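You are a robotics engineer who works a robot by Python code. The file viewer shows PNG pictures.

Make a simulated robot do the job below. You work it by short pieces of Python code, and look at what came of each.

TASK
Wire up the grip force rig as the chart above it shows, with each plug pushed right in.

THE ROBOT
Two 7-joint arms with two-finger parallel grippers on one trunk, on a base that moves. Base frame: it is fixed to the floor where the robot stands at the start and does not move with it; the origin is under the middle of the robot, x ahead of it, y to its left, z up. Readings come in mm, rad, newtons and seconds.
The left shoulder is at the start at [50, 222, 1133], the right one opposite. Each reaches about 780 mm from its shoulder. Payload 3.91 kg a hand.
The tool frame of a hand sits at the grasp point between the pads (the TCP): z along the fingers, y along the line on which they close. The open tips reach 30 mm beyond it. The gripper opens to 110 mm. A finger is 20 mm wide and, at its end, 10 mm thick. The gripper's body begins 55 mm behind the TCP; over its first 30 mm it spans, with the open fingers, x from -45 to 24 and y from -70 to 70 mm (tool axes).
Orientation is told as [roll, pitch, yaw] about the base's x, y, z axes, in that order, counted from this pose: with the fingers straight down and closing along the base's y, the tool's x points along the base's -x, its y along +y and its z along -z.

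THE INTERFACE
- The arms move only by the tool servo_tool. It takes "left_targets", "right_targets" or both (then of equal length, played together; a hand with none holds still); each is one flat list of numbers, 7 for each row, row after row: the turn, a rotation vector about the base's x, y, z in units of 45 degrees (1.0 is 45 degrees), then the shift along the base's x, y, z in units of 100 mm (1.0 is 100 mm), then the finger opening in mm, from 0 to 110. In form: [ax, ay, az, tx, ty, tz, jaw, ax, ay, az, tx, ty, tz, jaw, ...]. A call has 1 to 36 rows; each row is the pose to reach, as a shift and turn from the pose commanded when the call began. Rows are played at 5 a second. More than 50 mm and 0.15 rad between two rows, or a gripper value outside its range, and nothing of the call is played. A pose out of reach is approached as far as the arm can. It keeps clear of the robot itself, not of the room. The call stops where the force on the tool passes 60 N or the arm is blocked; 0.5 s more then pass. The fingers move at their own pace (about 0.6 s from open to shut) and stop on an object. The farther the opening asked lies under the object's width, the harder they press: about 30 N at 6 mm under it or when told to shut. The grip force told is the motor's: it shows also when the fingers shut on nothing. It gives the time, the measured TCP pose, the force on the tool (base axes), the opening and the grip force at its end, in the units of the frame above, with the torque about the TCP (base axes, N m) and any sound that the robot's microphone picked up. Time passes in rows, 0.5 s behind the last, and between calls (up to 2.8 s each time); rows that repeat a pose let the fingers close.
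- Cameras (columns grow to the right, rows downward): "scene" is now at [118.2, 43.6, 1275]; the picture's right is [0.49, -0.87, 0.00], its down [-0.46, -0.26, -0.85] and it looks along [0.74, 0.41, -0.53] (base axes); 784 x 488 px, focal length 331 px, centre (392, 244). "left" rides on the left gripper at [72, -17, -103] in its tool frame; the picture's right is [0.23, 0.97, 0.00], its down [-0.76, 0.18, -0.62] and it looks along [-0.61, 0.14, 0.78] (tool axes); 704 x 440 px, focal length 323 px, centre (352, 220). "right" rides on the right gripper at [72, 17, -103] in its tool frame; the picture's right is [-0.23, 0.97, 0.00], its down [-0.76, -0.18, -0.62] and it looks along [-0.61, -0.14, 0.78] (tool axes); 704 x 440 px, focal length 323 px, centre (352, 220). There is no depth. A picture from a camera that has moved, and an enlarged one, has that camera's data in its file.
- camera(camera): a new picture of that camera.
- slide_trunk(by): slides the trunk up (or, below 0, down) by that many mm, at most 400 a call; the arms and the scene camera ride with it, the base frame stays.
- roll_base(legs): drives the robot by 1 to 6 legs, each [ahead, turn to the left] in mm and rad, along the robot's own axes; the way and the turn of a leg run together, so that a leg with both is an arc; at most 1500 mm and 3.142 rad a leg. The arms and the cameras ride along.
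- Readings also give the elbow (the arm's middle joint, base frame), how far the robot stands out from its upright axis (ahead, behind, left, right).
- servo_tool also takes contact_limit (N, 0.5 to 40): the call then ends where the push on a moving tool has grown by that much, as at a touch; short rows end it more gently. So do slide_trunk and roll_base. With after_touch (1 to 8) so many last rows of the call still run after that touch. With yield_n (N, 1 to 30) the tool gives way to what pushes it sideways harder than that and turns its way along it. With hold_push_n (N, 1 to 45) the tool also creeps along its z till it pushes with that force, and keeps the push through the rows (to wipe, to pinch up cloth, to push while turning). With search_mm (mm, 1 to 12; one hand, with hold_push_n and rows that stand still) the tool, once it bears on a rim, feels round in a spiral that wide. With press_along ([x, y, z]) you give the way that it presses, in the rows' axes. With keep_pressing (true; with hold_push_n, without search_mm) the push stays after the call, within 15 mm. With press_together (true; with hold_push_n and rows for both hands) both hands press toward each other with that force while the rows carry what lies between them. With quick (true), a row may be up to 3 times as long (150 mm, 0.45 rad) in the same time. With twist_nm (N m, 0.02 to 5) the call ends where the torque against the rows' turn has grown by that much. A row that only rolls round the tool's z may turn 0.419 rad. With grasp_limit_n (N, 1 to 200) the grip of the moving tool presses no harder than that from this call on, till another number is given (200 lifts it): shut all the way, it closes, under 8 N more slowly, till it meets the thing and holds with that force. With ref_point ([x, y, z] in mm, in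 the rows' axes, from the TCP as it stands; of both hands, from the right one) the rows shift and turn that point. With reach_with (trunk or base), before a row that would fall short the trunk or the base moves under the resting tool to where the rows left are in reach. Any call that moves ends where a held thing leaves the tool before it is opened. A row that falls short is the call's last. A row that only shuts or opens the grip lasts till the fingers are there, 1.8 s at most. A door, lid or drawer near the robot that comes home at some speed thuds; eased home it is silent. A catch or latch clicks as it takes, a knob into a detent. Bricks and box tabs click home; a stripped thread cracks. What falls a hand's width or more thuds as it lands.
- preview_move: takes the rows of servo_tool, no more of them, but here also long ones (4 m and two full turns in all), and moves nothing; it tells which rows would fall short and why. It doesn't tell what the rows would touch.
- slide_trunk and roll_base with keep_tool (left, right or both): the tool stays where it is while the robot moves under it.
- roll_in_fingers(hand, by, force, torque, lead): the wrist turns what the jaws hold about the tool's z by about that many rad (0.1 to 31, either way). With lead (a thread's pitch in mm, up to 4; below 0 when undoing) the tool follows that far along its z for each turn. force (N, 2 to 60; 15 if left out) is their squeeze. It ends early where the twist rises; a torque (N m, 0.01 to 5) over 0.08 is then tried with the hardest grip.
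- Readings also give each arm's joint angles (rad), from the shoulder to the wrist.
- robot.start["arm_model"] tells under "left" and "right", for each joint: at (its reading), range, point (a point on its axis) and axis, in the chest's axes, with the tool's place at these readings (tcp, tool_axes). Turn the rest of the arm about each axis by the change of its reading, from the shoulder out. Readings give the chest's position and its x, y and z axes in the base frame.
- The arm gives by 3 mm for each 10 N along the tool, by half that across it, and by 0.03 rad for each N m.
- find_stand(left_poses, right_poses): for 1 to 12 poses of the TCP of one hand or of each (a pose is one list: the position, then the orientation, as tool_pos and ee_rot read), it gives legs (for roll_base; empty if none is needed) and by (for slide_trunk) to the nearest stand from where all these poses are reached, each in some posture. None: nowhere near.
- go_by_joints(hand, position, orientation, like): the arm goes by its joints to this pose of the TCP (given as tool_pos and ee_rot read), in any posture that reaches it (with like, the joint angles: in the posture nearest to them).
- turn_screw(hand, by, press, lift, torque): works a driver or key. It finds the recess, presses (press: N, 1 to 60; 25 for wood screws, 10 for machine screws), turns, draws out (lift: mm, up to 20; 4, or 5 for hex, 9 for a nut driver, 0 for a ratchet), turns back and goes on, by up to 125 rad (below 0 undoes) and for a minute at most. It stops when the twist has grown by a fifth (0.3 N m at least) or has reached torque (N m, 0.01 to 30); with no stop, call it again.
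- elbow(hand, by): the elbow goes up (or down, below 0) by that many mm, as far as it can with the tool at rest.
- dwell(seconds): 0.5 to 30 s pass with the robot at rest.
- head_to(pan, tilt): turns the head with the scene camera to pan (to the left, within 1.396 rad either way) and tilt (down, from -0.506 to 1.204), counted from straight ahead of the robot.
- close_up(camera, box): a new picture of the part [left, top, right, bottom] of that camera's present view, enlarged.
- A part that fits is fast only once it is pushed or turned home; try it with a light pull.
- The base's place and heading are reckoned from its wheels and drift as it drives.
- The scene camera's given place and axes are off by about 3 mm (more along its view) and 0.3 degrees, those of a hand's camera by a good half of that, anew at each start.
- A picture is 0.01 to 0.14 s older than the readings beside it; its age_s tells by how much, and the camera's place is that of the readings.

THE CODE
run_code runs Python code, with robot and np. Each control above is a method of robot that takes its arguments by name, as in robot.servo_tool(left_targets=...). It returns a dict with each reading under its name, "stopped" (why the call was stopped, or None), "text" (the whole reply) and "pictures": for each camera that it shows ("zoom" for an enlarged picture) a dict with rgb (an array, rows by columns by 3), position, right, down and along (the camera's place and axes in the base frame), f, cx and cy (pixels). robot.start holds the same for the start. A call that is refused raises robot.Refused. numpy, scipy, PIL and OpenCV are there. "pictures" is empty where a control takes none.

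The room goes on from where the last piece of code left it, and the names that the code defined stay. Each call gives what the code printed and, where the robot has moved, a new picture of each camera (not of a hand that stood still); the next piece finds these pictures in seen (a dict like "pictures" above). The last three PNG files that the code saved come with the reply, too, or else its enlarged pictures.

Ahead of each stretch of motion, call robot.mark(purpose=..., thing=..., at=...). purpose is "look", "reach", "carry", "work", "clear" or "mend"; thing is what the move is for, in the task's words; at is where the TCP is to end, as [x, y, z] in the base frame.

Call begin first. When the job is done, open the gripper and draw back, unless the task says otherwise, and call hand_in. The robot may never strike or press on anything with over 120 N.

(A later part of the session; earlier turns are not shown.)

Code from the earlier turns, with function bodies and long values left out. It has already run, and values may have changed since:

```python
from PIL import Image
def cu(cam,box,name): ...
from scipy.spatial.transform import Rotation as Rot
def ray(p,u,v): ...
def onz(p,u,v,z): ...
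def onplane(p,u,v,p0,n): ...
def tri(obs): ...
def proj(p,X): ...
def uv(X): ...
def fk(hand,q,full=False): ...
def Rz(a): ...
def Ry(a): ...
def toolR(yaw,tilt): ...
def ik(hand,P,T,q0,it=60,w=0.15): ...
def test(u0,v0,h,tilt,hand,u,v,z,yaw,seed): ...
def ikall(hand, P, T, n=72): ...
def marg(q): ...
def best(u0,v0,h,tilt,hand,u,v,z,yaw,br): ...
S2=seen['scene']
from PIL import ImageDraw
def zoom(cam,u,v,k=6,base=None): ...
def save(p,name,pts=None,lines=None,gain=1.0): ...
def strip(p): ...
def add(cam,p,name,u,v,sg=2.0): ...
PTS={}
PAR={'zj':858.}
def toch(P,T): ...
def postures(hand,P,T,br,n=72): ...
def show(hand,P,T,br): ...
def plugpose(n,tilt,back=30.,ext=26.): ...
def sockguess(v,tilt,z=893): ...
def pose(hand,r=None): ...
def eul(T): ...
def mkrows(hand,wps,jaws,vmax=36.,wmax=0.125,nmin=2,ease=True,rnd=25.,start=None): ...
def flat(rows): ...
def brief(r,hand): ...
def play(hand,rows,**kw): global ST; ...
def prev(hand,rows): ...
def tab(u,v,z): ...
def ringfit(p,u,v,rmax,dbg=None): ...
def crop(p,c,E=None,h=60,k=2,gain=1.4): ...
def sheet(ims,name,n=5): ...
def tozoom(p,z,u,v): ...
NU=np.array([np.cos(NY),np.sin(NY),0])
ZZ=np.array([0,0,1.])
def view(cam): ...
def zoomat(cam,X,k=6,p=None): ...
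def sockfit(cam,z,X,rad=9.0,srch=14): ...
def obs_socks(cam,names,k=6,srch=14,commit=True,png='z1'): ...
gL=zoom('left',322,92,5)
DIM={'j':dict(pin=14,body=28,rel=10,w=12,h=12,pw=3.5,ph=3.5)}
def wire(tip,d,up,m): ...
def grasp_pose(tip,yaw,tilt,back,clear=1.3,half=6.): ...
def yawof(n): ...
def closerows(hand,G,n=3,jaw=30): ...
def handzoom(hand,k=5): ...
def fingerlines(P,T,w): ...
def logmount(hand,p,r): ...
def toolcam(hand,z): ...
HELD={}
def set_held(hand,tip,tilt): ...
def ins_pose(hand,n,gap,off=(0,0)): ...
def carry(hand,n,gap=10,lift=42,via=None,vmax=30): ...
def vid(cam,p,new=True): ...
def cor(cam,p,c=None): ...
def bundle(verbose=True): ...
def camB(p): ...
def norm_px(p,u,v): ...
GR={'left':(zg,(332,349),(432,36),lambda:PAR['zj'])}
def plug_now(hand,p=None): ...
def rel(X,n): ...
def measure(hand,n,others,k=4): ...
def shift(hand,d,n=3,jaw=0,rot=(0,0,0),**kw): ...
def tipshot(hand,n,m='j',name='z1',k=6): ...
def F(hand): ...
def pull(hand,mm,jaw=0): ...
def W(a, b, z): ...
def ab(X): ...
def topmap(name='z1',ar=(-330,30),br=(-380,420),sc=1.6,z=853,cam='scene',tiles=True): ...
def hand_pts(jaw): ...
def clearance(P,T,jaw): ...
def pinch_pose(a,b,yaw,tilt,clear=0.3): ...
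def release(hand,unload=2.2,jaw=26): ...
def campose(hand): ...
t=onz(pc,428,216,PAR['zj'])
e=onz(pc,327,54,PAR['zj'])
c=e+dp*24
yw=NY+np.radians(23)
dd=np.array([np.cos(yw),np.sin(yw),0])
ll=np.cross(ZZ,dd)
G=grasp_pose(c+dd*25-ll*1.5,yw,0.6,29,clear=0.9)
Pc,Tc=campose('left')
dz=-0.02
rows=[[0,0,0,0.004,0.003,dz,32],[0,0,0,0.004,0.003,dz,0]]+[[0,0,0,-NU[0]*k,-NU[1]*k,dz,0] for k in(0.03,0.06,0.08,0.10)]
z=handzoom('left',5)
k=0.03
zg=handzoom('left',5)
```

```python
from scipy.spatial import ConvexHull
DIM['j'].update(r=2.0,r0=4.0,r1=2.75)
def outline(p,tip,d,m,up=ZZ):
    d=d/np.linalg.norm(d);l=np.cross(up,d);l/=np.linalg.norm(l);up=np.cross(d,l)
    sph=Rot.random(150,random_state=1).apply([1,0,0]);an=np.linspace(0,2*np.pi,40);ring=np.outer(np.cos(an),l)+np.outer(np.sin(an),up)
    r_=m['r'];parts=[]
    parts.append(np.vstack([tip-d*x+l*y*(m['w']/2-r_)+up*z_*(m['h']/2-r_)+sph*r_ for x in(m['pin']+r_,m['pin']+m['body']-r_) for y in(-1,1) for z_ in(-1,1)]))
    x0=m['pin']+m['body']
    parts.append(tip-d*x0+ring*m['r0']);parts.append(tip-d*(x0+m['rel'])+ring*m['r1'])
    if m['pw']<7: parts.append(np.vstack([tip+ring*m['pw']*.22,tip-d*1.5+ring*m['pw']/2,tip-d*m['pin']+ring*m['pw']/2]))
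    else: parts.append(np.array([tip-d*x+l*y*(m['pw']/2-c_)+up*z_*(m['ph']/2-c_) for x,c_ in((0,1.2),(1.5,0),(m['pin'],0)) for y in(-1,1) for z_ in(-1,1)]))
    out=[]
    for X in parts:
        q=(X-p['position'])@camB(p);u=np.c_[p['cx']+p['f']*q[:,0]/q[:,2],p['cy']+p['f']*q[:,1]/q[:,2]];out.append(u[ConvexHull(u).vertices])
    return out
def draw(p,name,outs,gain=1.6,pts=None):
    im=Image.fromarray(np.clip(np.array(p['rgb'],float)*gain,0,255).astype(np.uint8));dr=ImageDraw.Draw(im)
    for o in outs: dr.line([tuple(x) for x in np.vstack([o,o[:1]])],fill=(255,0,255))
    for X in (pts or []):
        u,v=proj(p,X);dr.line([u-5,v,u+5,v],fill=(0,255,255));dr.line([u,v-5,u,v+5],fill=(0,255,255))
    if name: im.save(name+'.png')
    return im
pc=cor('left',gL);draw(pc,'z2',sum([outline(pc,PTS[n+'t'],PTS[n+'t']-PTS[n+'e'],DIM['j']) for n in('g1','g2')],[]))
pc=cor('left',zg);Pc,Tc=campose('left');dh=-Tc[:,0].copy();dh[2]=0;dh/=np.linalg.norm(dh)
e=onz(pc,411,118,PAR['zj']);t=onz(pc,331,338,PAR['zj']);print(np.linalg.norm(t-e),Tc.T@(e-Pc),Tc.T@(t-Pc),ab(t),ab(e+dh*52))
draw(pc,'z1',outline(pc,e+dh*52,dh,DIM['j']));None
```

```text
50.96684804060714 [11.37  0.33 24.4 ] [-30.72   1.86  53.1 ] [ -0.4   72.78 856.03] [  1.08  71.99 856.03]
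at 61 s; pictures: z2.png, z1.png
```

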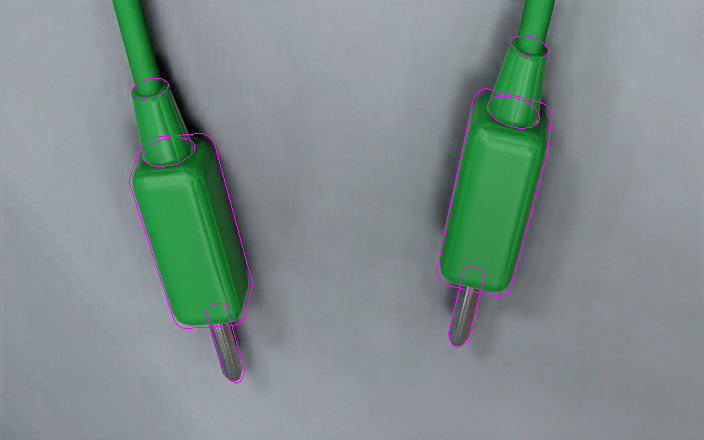

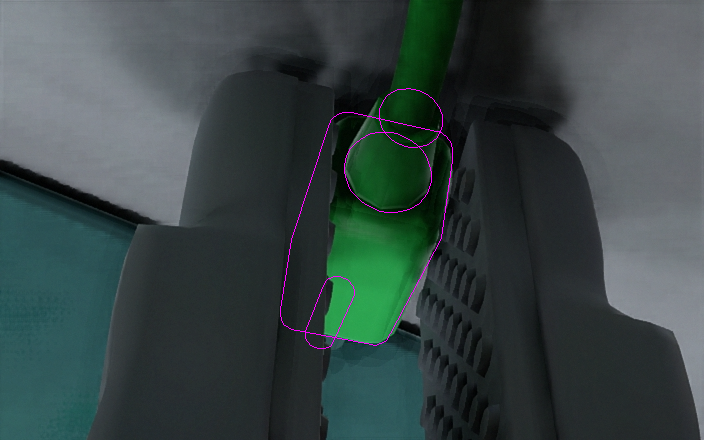

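```python
GR['left']=(zg,(327,337),(411,114),lambda:PAR['zj'])
def set_held2(hand):
    Pc,Tc=campose(hand);t,e=plug_now(hand);tilt=-eul(Tc)[1]
    tt=Tc.T@(t-Pc);HELD[hand]=dict(tip=tt,tilt=tilt);print(HELD[hand],'end',Tc.T@(e-Pc));return Pc,Tc
Pc,Tc=set_held2('left')
A=ins_pose('left','A',9);B=ins_pose('left','A',24,(-6,1))
rows=mkrows('left',[(Pc-NU*16+ZZ*14,Tc),B,A],[0]*4,vmax=16,wmax=0.1,rnd=14,start=(Pc,Tc));print(len(rows))
for r_ in rows:
    T_=Rot.from_rotvec(r_[:3]*np.pi/4).as_matrix()@Tc;print(ab(Pc+r_[3:6]*100+T_@HELD['left']['tip']).round(0),end='')
robot.mark(purpose='carry',thing='green lead, plug for AMPLIFIER A',at=[float(x) for x in A[0]])
play('left',rows)
o=measure('left','A',['IN','A','B','C'],k=4)
def tipshot(hand,n,m='j',name='z1',k=6):
    t,e=plug_now(hand);z=zoomat(hand,t-NU*22,k);pc=cor(hand,z)
    draw(pc,name,outline(pc,t,t-e,DIM[m]),pts=[PTS['s'+n]]);save(z,name+'r',gain=1.6);return z
z=tipshot('left','A',k=5)
```

```text
{'tip': array([-30.67,   1.38,  53.07]), 'tilt': 0.5986089084105789} end [11.89  0.19 24.05]
8
[ -5.  72. 860.][-14.  74. 868.][-17.  82. 875.][-19.  91. 880.][-21. 100. 885.][-21. 109. 890.][-13. 114. 890.][ -9. 116. 890.]stopped None | t 62.7 | left [709.1, 553.0, 914.9] [0.002, -0.601, 0.245] F [-1.0, -0.4, 0.1] M [-0.01, -0.01, -0.01] w 11.1 27.2 q [1.84, 0.429, -2.168, 1.566, 1.176, -0.873, 1.384]
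   > left joints allow a turn about the tool's z of: [4.363, -1.745]
left IN shift [ 0.35 -5.  ] pts 89 scale 0.005
left A shift [ 1.8  -3.46] pts 30 scale -0.001
left B shift [ 1.14 -2.81] pts 87 scale 0.009
left C shift [ 0.53 -2.  ] pts 86 scale 0.005
tip [-8.84 -0.66 -1.28] end [-60.35  -1.98  -1.49]
at 63 s; pictures: scene, left, z0.png, z1.png, z1r.png
```

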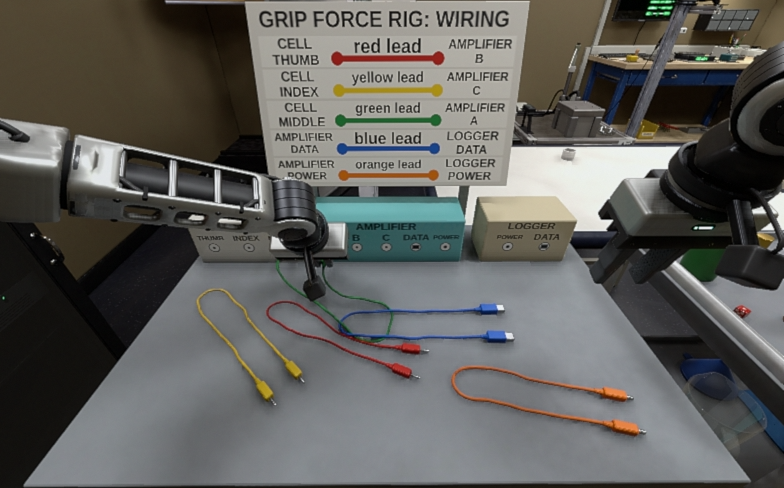

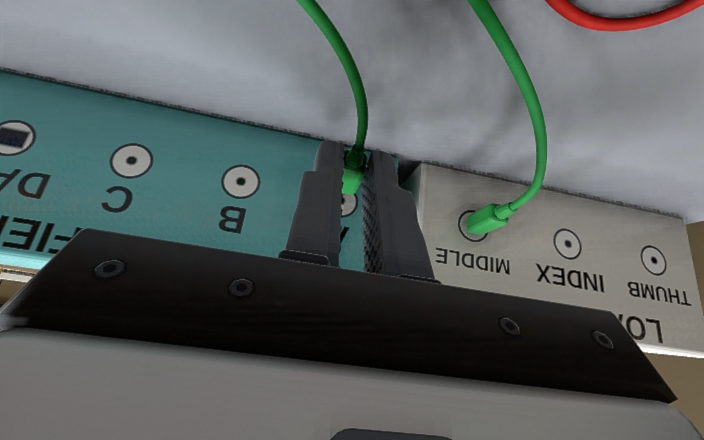

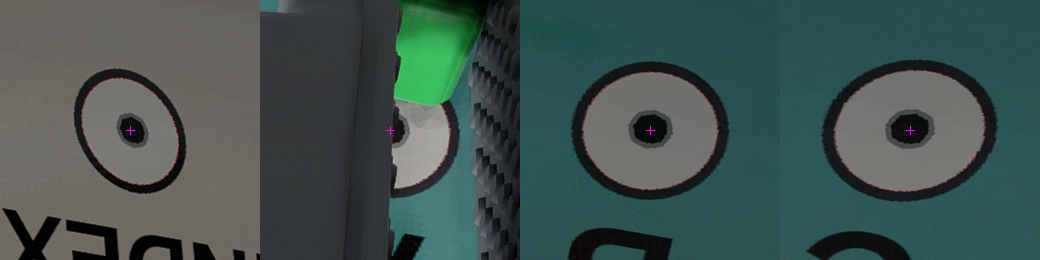

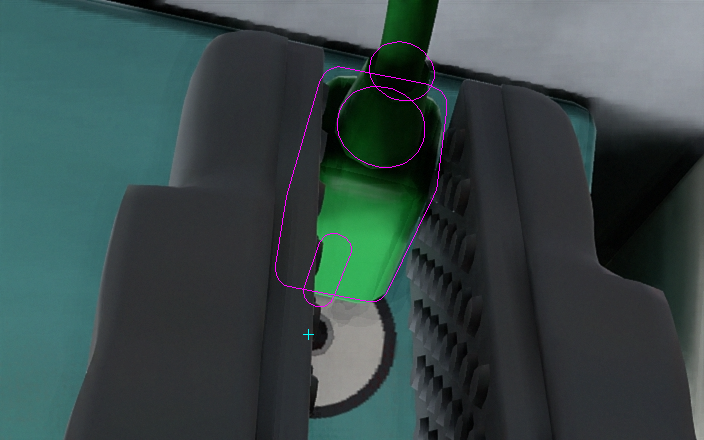

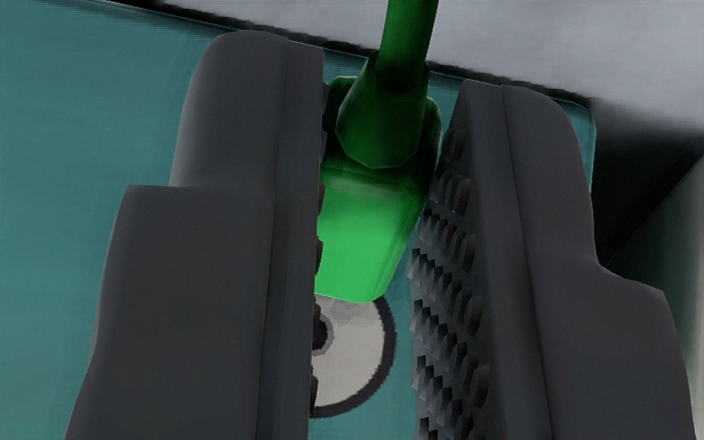

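```python
def rezoom(cam,zref):
    p=view(cam);k=zref['f']/p['f'];W_,H_=zref['rgb'].shape[1],zref['rgb'].shape[0]
    l=p['cx']-zref['cx']/k;t=p['cy']-zref['cy']/k
    return robot.close_up(camera=cam,box=[float(l),float(t),float(l+W_/k),float(t+H_/k)])['pictures']['zoom']
def compare(hand,name='z1',box=(290,60,480,400),k=2.5,gain=1.8):
    z0=GR[hand][0];z1_=rezoom(hand,z0);print(z0['cx'],z1_['cx'],z0['cy'],z1_['cy'])
    ims=[]
    for z_ in(z0,z1_):
        im=Image.fromarray(np.clip(255*(np.array(z_['rgb'],float)*gain/255)**0.8,0,255).astype(np.uint8)).crop(box);im=im.resize((int(im.size[0]*k),int(im.size[1]*k)),Image.BICUBIC);dr=ImageDraw.Draw(im)
        for x in range(box[0]//20*20+20,box[2],20):
            for y in range(box[1]//20*20+20,box[3],20): dr.point([((x-box[0])*k+i,(y-box[1])*k+j) for i in(0,1) for j in(0,1)],fill=(255,0,255))
        ims.append(im)
    sheet(ims,name);return z1_
z1_=compare('left')
```

```text
375.0 375.0 470.5 470.5
at 63 s; pictures: z1.png
```

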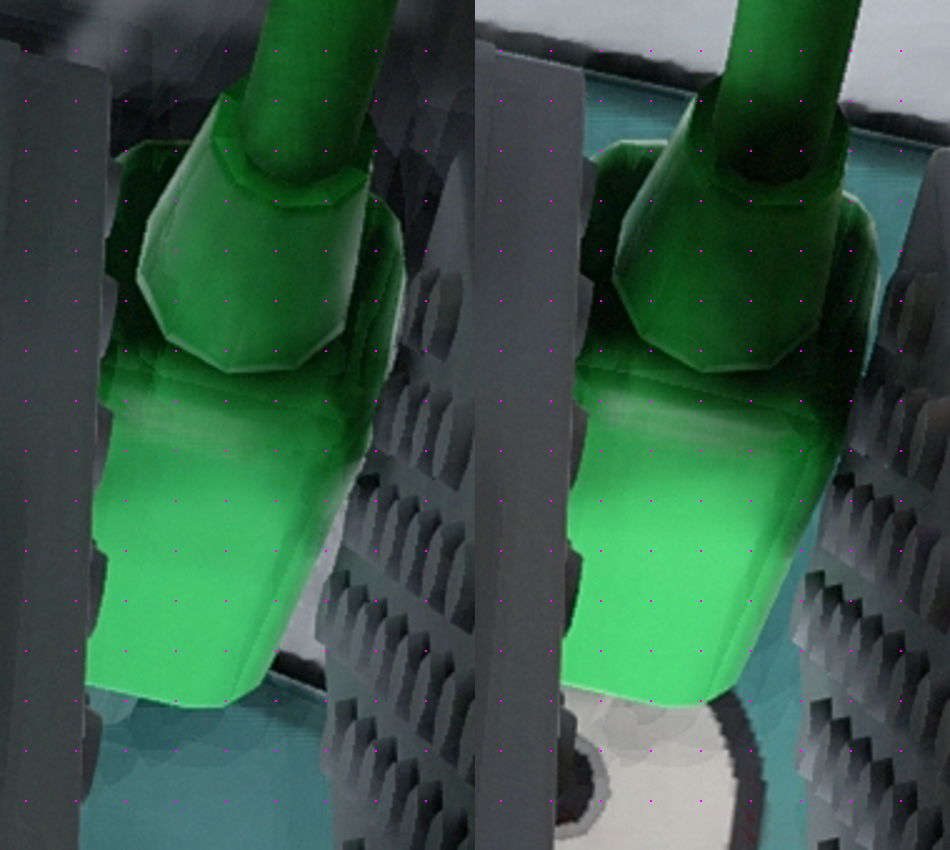

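```python
robot.mark(purpose='carry',thing='green lead, plug into AMPLIFIER A',at=[float(x) for x in ins_pose('left','A',-14)[0]])
shift('left',[6,1.0,1.0],n=3,contact_limit=4)
o=measure('left','A',['IN','B','C'],k=4)
z=tipshot('left','A',k=5)
```

```text
stopped None | t 63.7 | left [715.3, 554.5, 916.5] [0.0, -0.602, 0.246] F [0.2, -0.3, 0.5] M [-0.02, 0.02, 0.01] w 11.1 27.5 q [1.833, 0.422, -2.162, 1.534, 1.192, -0.867, 1.356]
   > left joints allow a turn about the tool's z of: [4.363, -1.745]
left IN shift [2.5  0.66] pts 89 scale 0.007
left B shift [3.08 2.32] pts 90 scale 0.008
left C shift [3.67 3.14] pts 88 scale 0.004
tip [-2.31  0.11  0.13] end [-53.81  -1.28   0.03]
at 64 s; pictures: scene, left, z0.png, z1.png, z1r.png
```

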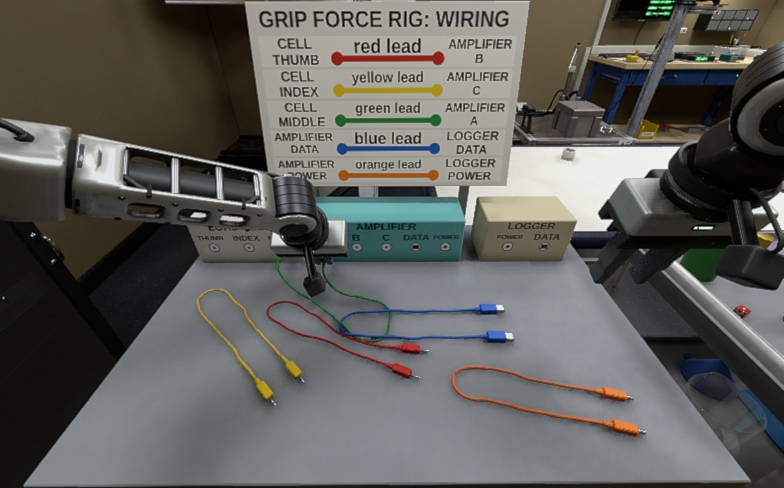

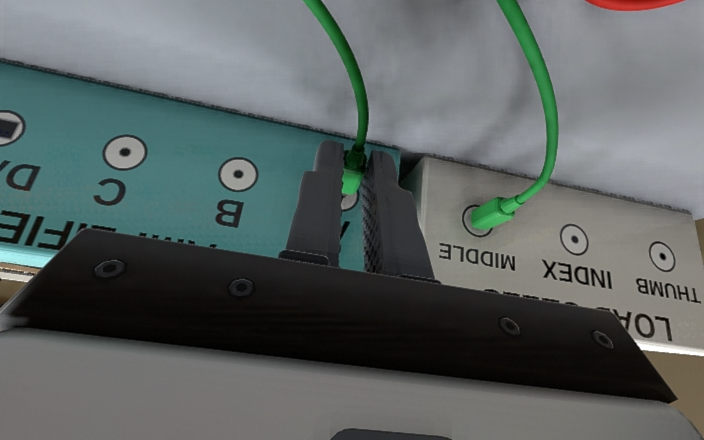

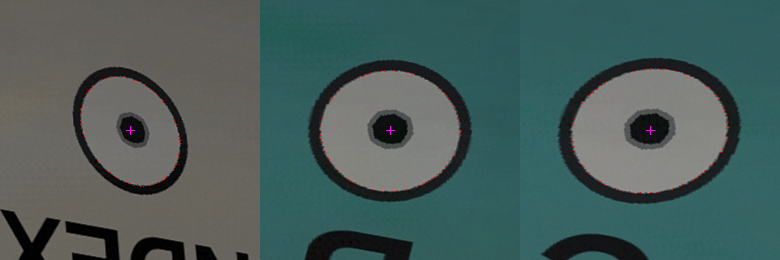

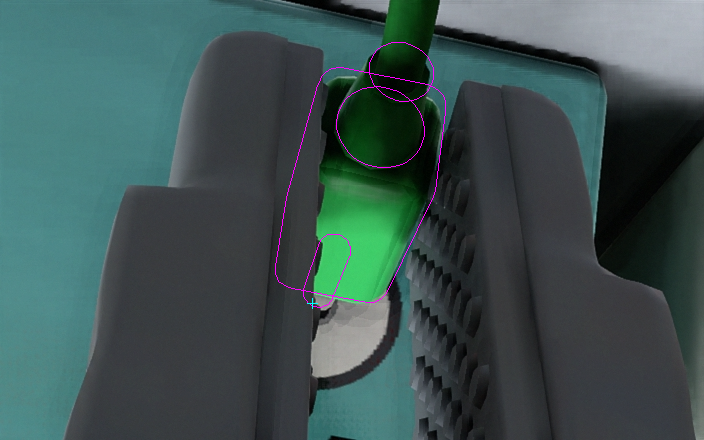

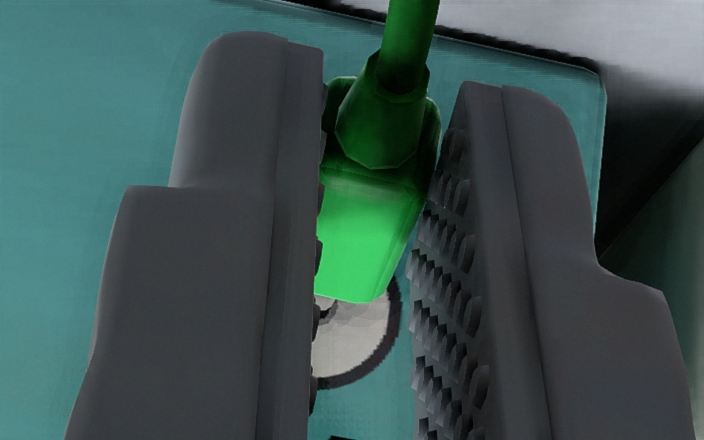

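```python
robot.mark(purpose='work',thing='push green plug into AMPLIFIER A',at=[float(x) for x in ins_pose('left','A',-14)[0]])
shift('left',[10,0.3,-0.3],n=8,contact_limit=8);print('F',F('left'))
o=measure('left','A',['IN','B','C'],k=4)
z1_=compare('left')
```

```text
stopped None | t 65.6 | left [723.8, 557.0, 915.0] [-0.002, -0.6, 0.244] F [-2.9, -1.9, 0.0] M [-0.04, 0.07, -0.05] w 11.1 27.6 q [1.82, 0.414, -2.155, 1.494, 1.213, -0.859, 1.318]
   > left joints allow a turn about the tool's z of: [4.363, -1.92]
F [-3.27 -1.15  0.  ]
left IN shift [4.7  2.61] pts 90 scale 0.013
left B shift [-6.54 -1.44] pts 86 scale 0.019
left C shift [-12.1  -3. ] pts 85 scale 0.017
tip [ 4.46  0.45 -0.82] end [-47.05  -0.77  -0.84]
375.0 375.0 470.5 470.5
at 66 s; pictures: scene, left, z0.png, z1.png
```

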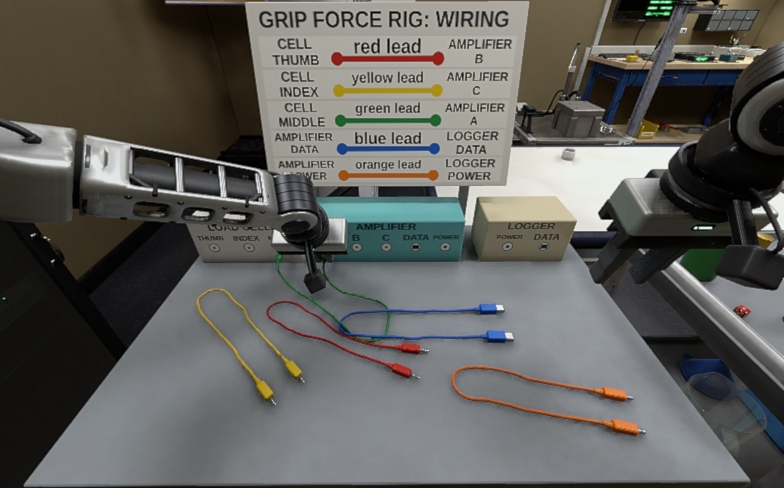

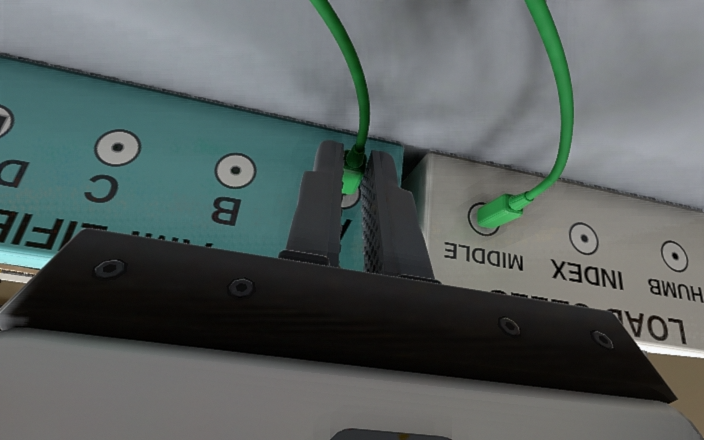

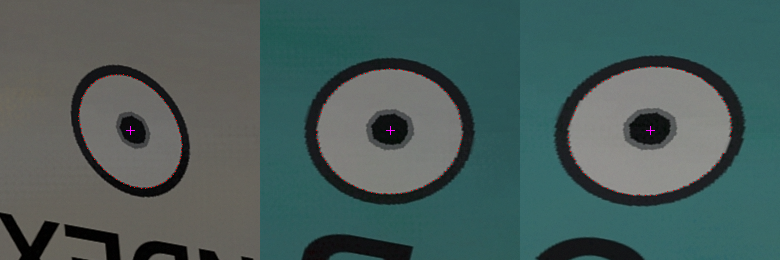

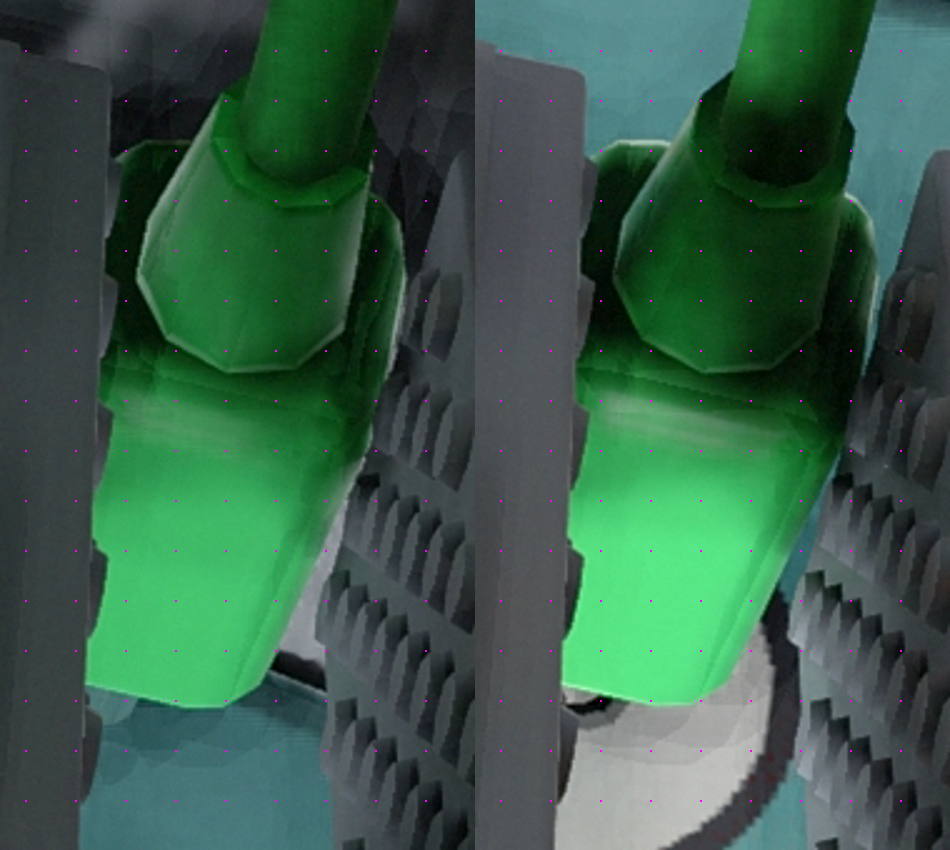

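```python
shift('left',[12,-0.2,0],n=8,contact_limit=16);print('F',F('left'))
o=measure('left','A',['IN','B','C'],k=4)
z1_=compare('left')
```

```text
stopped None | t 67.5 | left [732.3, 559.9, 916.9] [0.002, -0.589, 0.237] F [-8.9, -0.9, 1.3] M [0.0, 0.21, 0.04] w 11.0 27.0 q [1.803, 0.396, -2.142, 1.431, 1.257, -0.857, 1.253]
   > left joints allow a turn about the tool's z of: [4.189, -1.92]
   > heard: snap
F [-8.85  1.27  1.3 ]
left IN shift [7.45 1.35] pts 89 scale 0.012
left B shift [-1.95 -1.94] pts 86 scale 0.017
left C shift [-5.87 -3.12] pts 86 scale 0.013
tip [14.24  0.59 -0.85] end [-37.27  -0.45  -0.39]
375.0 375.0 470.5 470.5
at 68 s; pictures: scene, left, z0.png, z1.png
```

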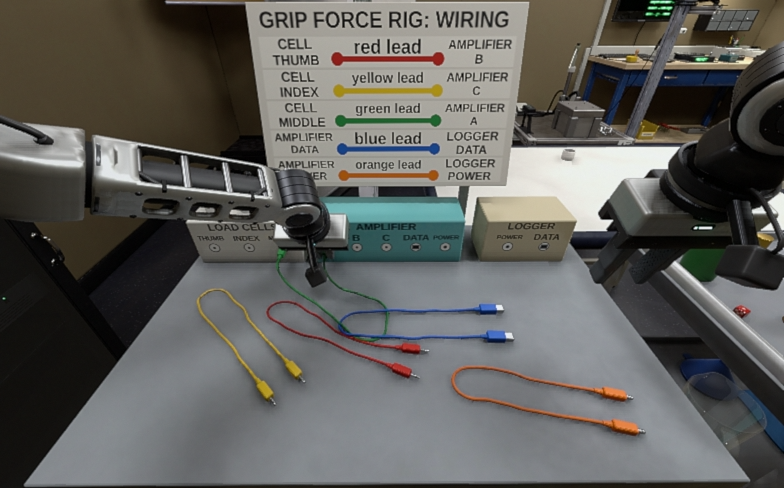

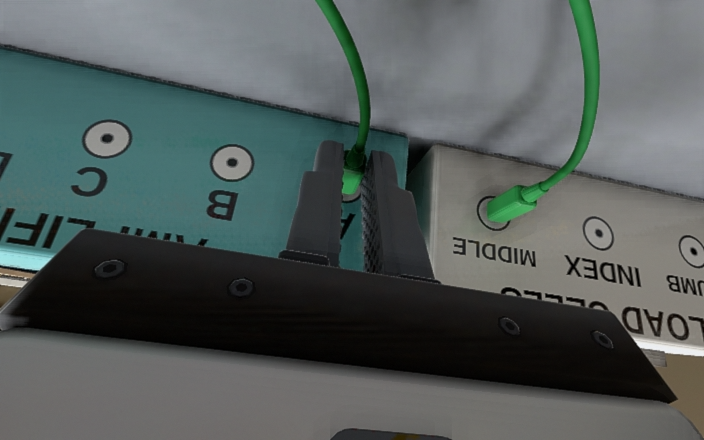

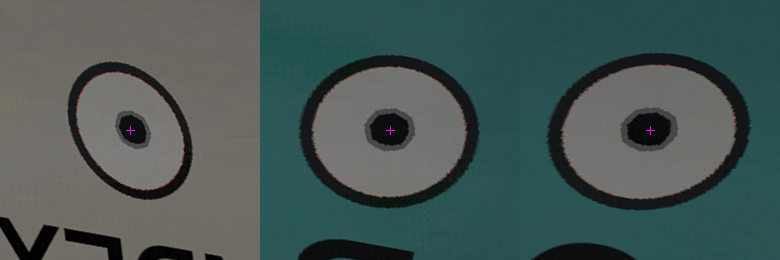

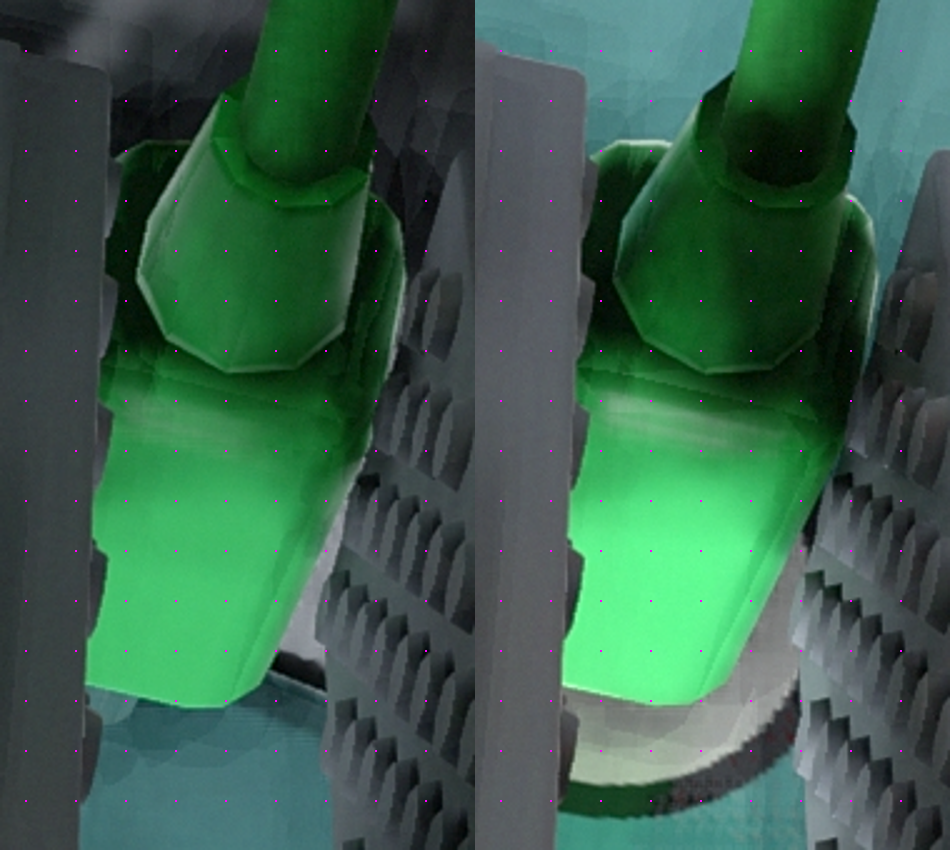

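```python
robot.mark(purpose='work',thing='light pull on green plug in AMPLIFIER A',at=[float(x) for x in pose('left')[0]])
pull('left',5.6)
o=measure('left','A',['IN','B','C'],k=4)
topmap('z1',ar=(-385,20),br=(-420,420),sc=1.7)
```

```text
stopped None | t 68.6 | left [732.2, 559.9, 916.4] [0.004, -0.598, 0.237] F [2.2, 0.1, -2.6] M [0.0, 0.03, -0.03] w 11.0 27.0 q [1.806, 0.401, -2.143, 1.445, 1.236, -0.853, 1.272]
   > left joints allow a turn about the tool's z of: [4.363, -1.92]
F [ 1.85 -0.41 -2.71]
left IN shift [-5.16 -7.74] pts 89 scale 0.005
left B shift [-6.04 -7.39] pts 87 scale 0.009
left C shift [-6.76 -7.2 ] pts 84 scale 0.005
tip [14.35  0.58 -0.79] end [-37.15  -0.43  -0.79]
at 69 s; pictures: scene, z0.png, z1.png
```

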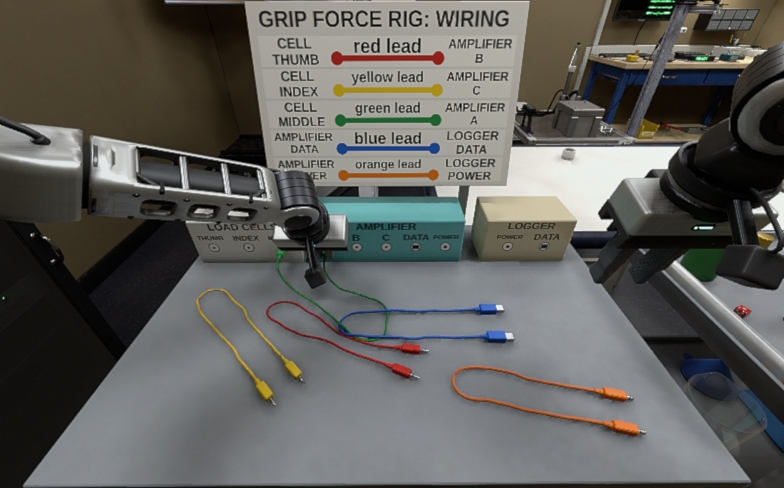

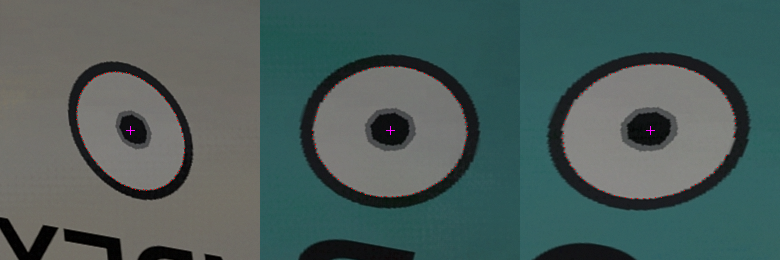

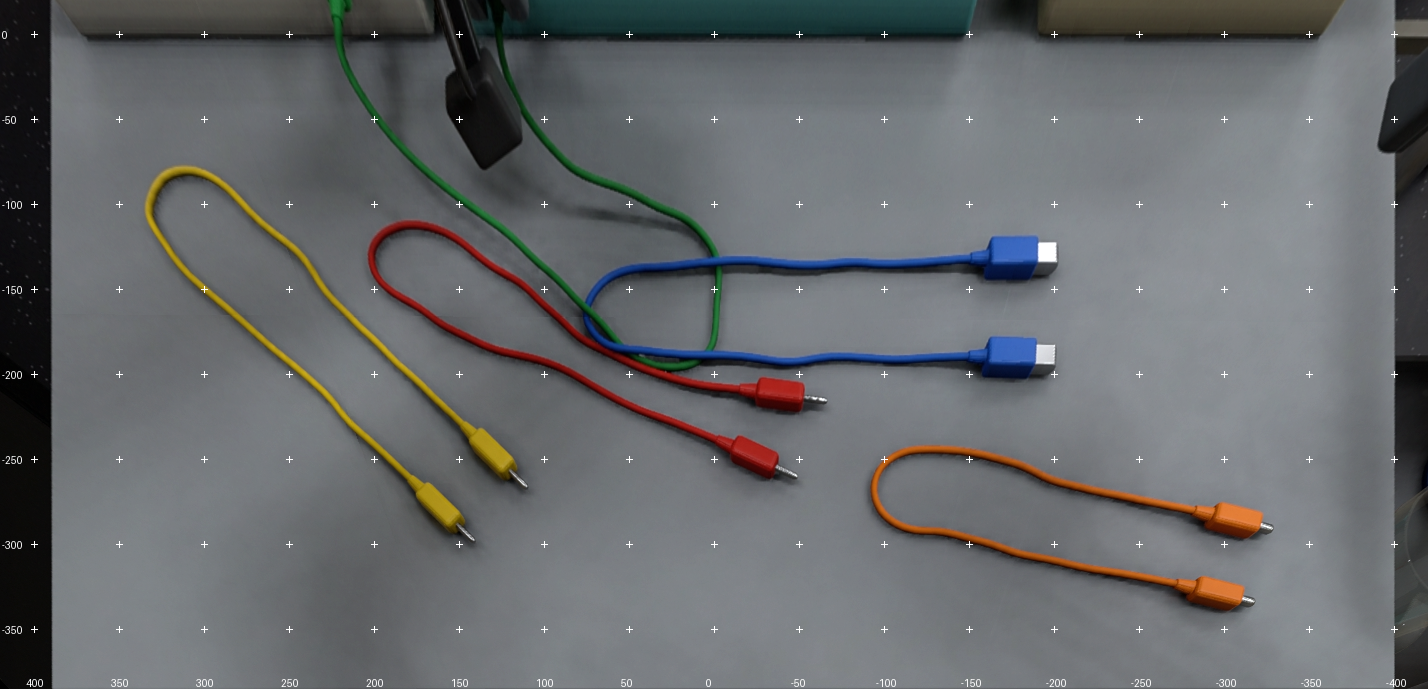

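```python
from scipy.optimize import minimize
from scipy.interpolate import splprep,splev
def resample(pts,N=24):
    pts=np.array(pts,float);tck,_=splprep(pts.T,s=len(pts)*0.5,k=3);X=np.array(splev(np.linspace(0,1,400),tck)).T
    s_=np.r_[0,np.cumsum(np.linalg.norm(np.diff(X,axis=0),axis=1))];t=np.linspace(0,s_[-1],N+1)
    return np.c_[np.interp(t,s_,X[:,0]),np.interp(t,s_,X[:,1])]
class Lead:
    def __init__(s,pts,yaw_held,yaw_other,lc=100.,lp=75.):
        X=resample(pts);d=np.diff(X,axis=0);s.l=np.r_[np.linalg.norm(d,axis=1),10,28,14]
        th=np.unwrap(np.r_[yaw_held+np.pi,np.arctan2(d[:,1],d[:,0]),yaw_other]);s.k0=np.diff(th);s.th=th[1:];s.t0=th[0];s.p=X[0]
        s.fr=np.r_[s.l[:-3]/lc**3,0.5/lp**2,0.5/lp**2,0];s.X=s.nodes(s.th,s.p)
    def nodes(s,th,p):
        t=np.r_[th,th[-1],th[-1]];return p+np.cumsum(s.l[:,None]*np.c_[np.cos(t),np.sin(t)],axis=0)
    def step(s,p,t0,air=110.):
        fr=s.fr*np.clip((np.cumsum(s.l)-air)/40,0.02,1);X0=s.X;ds=s.l[0]
        def f(th):
            X=s.nodes(th,p);k=np.diff(np.r_[t0,th])-s.k0;E=(k**2).sum()/2/ds;g=k/ds;g[:-1]-=k[1:]/ds
            d=X-X0;n=np.sqrt((d**2).sum(1)+0.3**2);E+=(fr*n).sum();Fx=fr[:,None]*d/n[:,None]
            pen=np.maximum(X[:,0]+3,0);E+=2e-4*(pen**2).sum();Fx[:,0]+=4e-4*pen
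            t=np.r_[th,th[-1],th[-1]];S=np.cumsum(Fx[::-1],axis=0)[::-1];gt=s.l*(-np.sin(t)*S[:,0]+np.cos(t)*S[:,1]);g+=gt[:-2];g[-1]+=gt[-2:].sum()
            return E*100,g*100
        s.th=minimize(f,s.th,jac=True,method='BFGS',options=dict(maxiter=400)).x;s.p=p;s.t0=t0;s.X=s.nodes(s.th,p)
    def run(s,wps,air=110.):
        for p,dy in wps:
            p0,t0=s.p.copy(),s.t0;p=np.array(p,float);n=int(max(np.linalg.norm(p-p0)/6,abs(dy)/3))+1
            for i in range(1,n+1): s.step(p0+(p-p0)*i/n,t0+np.radians(dy)*i/n,air)
        return s
    def info(s): return s.X[-2].round(0).tolist(),round(float((np.degrees(s.th[-1])+180)%360-180))
def plot(Ls,name):
    im=Image.new('RGB',(820,420),(120,120,125));dr=ImageDraw.Draw(im);f=lambda X:(410-X[1],20-X[0])
    dr.rectangle([*f((0,390)),*f((-388,-400))],outline=(255,255,255))
    for L,col in Ls:
        X=np.vstack([L.p,L.X]);dr.line([f(x) for x in X[:-2]],fill=col,width=2);dr.line([f(x) for x in X[-3:-1]],fill=col,width=8);dr.line([f(x) for x in X[-2:]],fill=(255,255,255),width=2)
    if name: im.save(name+'.png')
    return im
pc=cor('scene',S2)
gpts=[ab(onz(pc,u,v,853))[:2] for u,v in((376,307),(395,319),(426,331),(455,342),(490,350),(508,350),(518,341),(514,332),(495,322),(470,313),(452,305),(420,294),(387,285))]
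print(np.round(gpts).tolist())
Ls=[]
for lc,lp,col in((80,55,(0,255,0)),(110,75,(0,160,0)),(150,100,(0,255,255)),(200,130,(0,0,0))):
    L=Lead(gpts,np.radians(50.6),np.radians(70),lc,lp).run([((-90,200),-50.6),((-38,202),0)]);print(lc,lp,L.info());Ls.append((L,col))
plot(Ls,'z1');None
```

```text
[[-126.0, 17.0], [-153.0, -15.0], [-179.0, -64.0], [-200.0, -107.0], [-215.0, -157.0], [-215.0, -184.0], [-199.0, -205.0], [-182.0, -204.0], [-161.0, -179.0], [-141.0, -142.0], [-122.0, -114.0], [-95.0, -61.0], [-71.0, -1.0]]
80 55 ([-58.0, 37.0], 89)
110 75 ([-27.0, 31.0], 40)
150 100 ([-17.0, 22.0], 0)
200 130 ([-19.0, 27.0], -11)
at 69 s; pictures: z1.png
```

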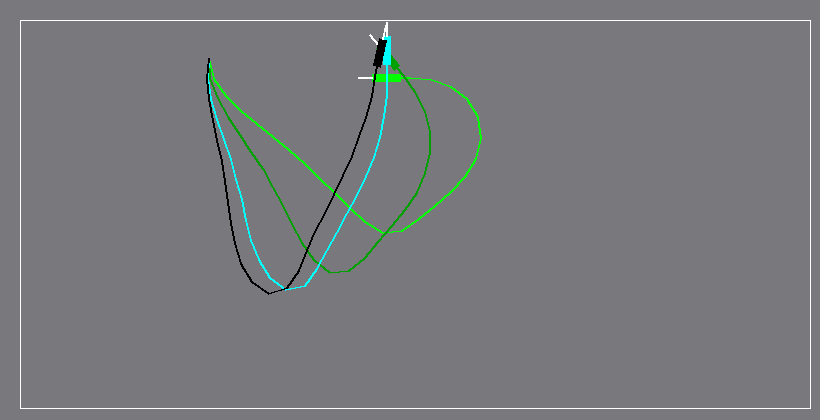

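```python
Y=[(-231,146),(-200,178),(-165,215),(-130,242),(-105,270),(-88,293),(-81,312),(-90,329),(-105,333),(-130,320),(-150,298),(-180,264),(-210,230),(-240,198),(-262,178)]
Rr=[(-211,-15),(-207,10),(-193,48),(-175,80),(-150,108),(-130,137),(-114,165),(-113,185),(-130,201),(-150,193),(-168,160),(-186,122),(-195,90),(-217,48),(-238,0)]
Bl=[(-132,-150),(-135,-100),(-135,-50),(-133,0),(-137,45),(-150,68),(-165,75),(-180,66),(-187,40),(-189,0),(-192,-50),(-190,-100),(-190,-149)]
Or=[(-280,-282),(-272,-245),(-263,-200),(-250,-165),(-244,-130),(-250,-105),(-268,-94),(-287,-106),(-293,-135),(-305,-180),(-314,-225),(-323,-272)]
def trial(pts,y0,y1,wps,col,air=110):
    out=[]
    for lc,lp,k in((95,65,1),(140,95,0.55)):
        L=Lead(pts,np.radians(y0),np.radians(y1),lc,lp).run(wps,air);out.append((L,tuple(int(c*k) for c in col)))
    print([L.info() for L,_ in out]);return out
ims=[]
ims.append(plot(trial(Y,-135,-135,[((-80,270),135),((-38,270),0)],(255,255,0))+trial(Bl,-90,-90,[((-75,-58),90),((-40,-58),0)],(0,80,255)),None))
ims.append(plot(trial(Y,-135,-135,[((-80,0),135),((-38,0),0)],(255,255,0))+trial(Bl[::-1],-90,-90,[((-75,-311),90),((-40,-311),0)],(0,80,255)),None))
ims.append(plot(trial(Y[::-1],-135,-135,[((-80,0),135),((-38,0),0)],(255,255,0))+trial(Bl,-90,-90,[((-75,-311),90),((-40,-311),0)],(0,80,255)),None))
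ims.append(plot(trial(Rr,-99,-113,[((-80,338),99),((-38,338),0)],(255,0,0))+trial(Or,-104,-104,[((-75,-116),104),((-40,-116),0)],(255,140,0)),None))
ims.append(plot(trial(Rr,-99,-113,[((-80,58),99),((-38,58),0)],(255,0,0))+trial(Or,-104,-104,[((-75,-239),104),((-40,-239),0)],(255,140,0)),None))
ims.append(plot(trial(Rr[::-1],-113,-99,[((-80,58),113),((-38,58),0)],(255,0,0))+trial(Or[::-1],-104,-104,[((-75,-239),104),((-40,-239),0)],(255,140,0)),None))
sheet(ims,'z1',2)
```

```text
[([-262.0, 170.0], -114), ([-253.0, 174.0], -99)]
[([-190.0, -180.0], -92), ([-184.0, -179.0], -76)]
[([-294.0, 146.0], -127), ([-319.0, 147.0], -159)]
[([-118.0, -204.0], -113), ([-26.0, -247.0], -28)]
[([-272.0, 122.0], 169), ([-291.0, 100.0], 174)]
[([-191.0, -196.0], -68), ([-260.0, -267.0], -115)]
[([-210.0, 47.0], -82), ([-192.0, 136.0], -70)]
[([-331.0, -303.0], -110), ([-329.0, -297.0], -122)]
[([-249.0, -26.0], -116), ([-239.0, -18.0], -103)]
[([-337.0, -309.0], -116), ([-338.0, -309.0], -131)]
[([-216.0, -48.0], -101), ([-208.0, -35.0], -93)]
[([-296.0, -314.0], -135), ([-291.0, -311.0], -145)]
at 69 s; pictures: z1.png
```

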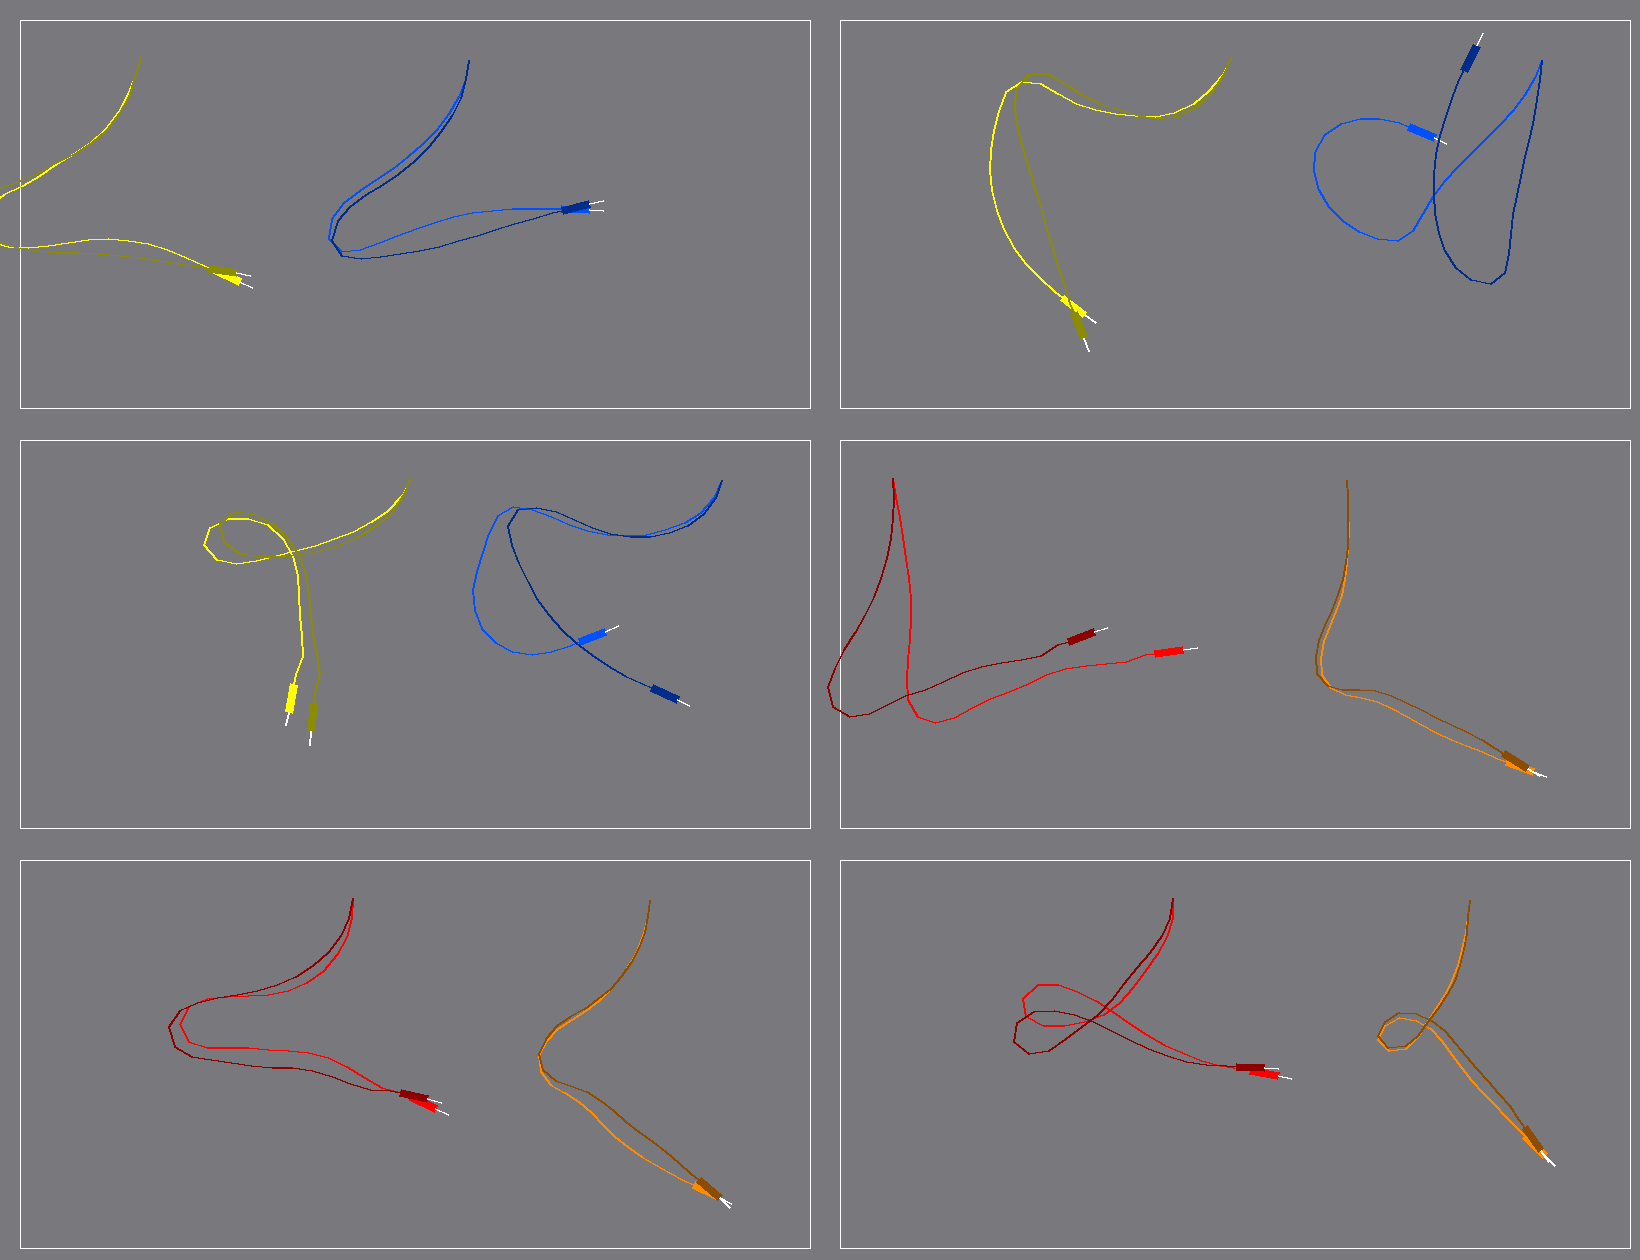

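```python
pull('left',1.3)
o=measure('left','A',['IN','B','C'],k=4)
z=zoomat('scene',PTS['y2e']*.5+PTS['y1t']*.5,6);pc=cor('scene',z)
draw(pc,'z1',sum([outline(pc,PTS[n+'t'],PTS[n+'t']-PTS[n+'e'],DIM['j']) for n in('y1','y2')],[]),gain=1.3)
G=grasp_pose(PTS['y2t'],yawof('y2'),0.3,29,clear=1.2);print(G[0])
Pc,Tc=campose('left')
wps=[(Pc+[0,0,45]-NU*14,Tc),(G[0]+[0,0,70],G[1]),(G[0]+[0,0,3],G[1])]
rows=mkrows('left',wps,[26,28,28,28],vmax=30,wmax=0.135,rnd=30,start=(Pc,Tc));print(len(rows));prev('left',rows)
```

```text
stopped None | t 69.7 | left [730.6, 559.7, 915.2] [0.003, -0.603, 0.237] F [3.1, 0.6, -1.3] M [0.02, -0.05, -0.04] w 11.0 27.1 q [1.82, 0.394, -2.168, 1.45, 1.239, -0.836, 1.288]
   > left joints allow a turn about the tool's z of: [4.363, -1.92]
F [ 4.11 -0.86 -1.16]
left IN shift [-4.41 -1.84] pts 89 scale 0.005
left B shift [-3.93 -1.31] pts 87 scale 0.009
left C shift [-4.03 -1.03] pts 84 scale 0.004
tip [14.35  0.61 -0.73] end [-37.15  -0.4   -0.95]
[531.39 531.56 882.56]
23
every row is in reach
at 70 s; pictures: scene, z0.png, z1.png
```

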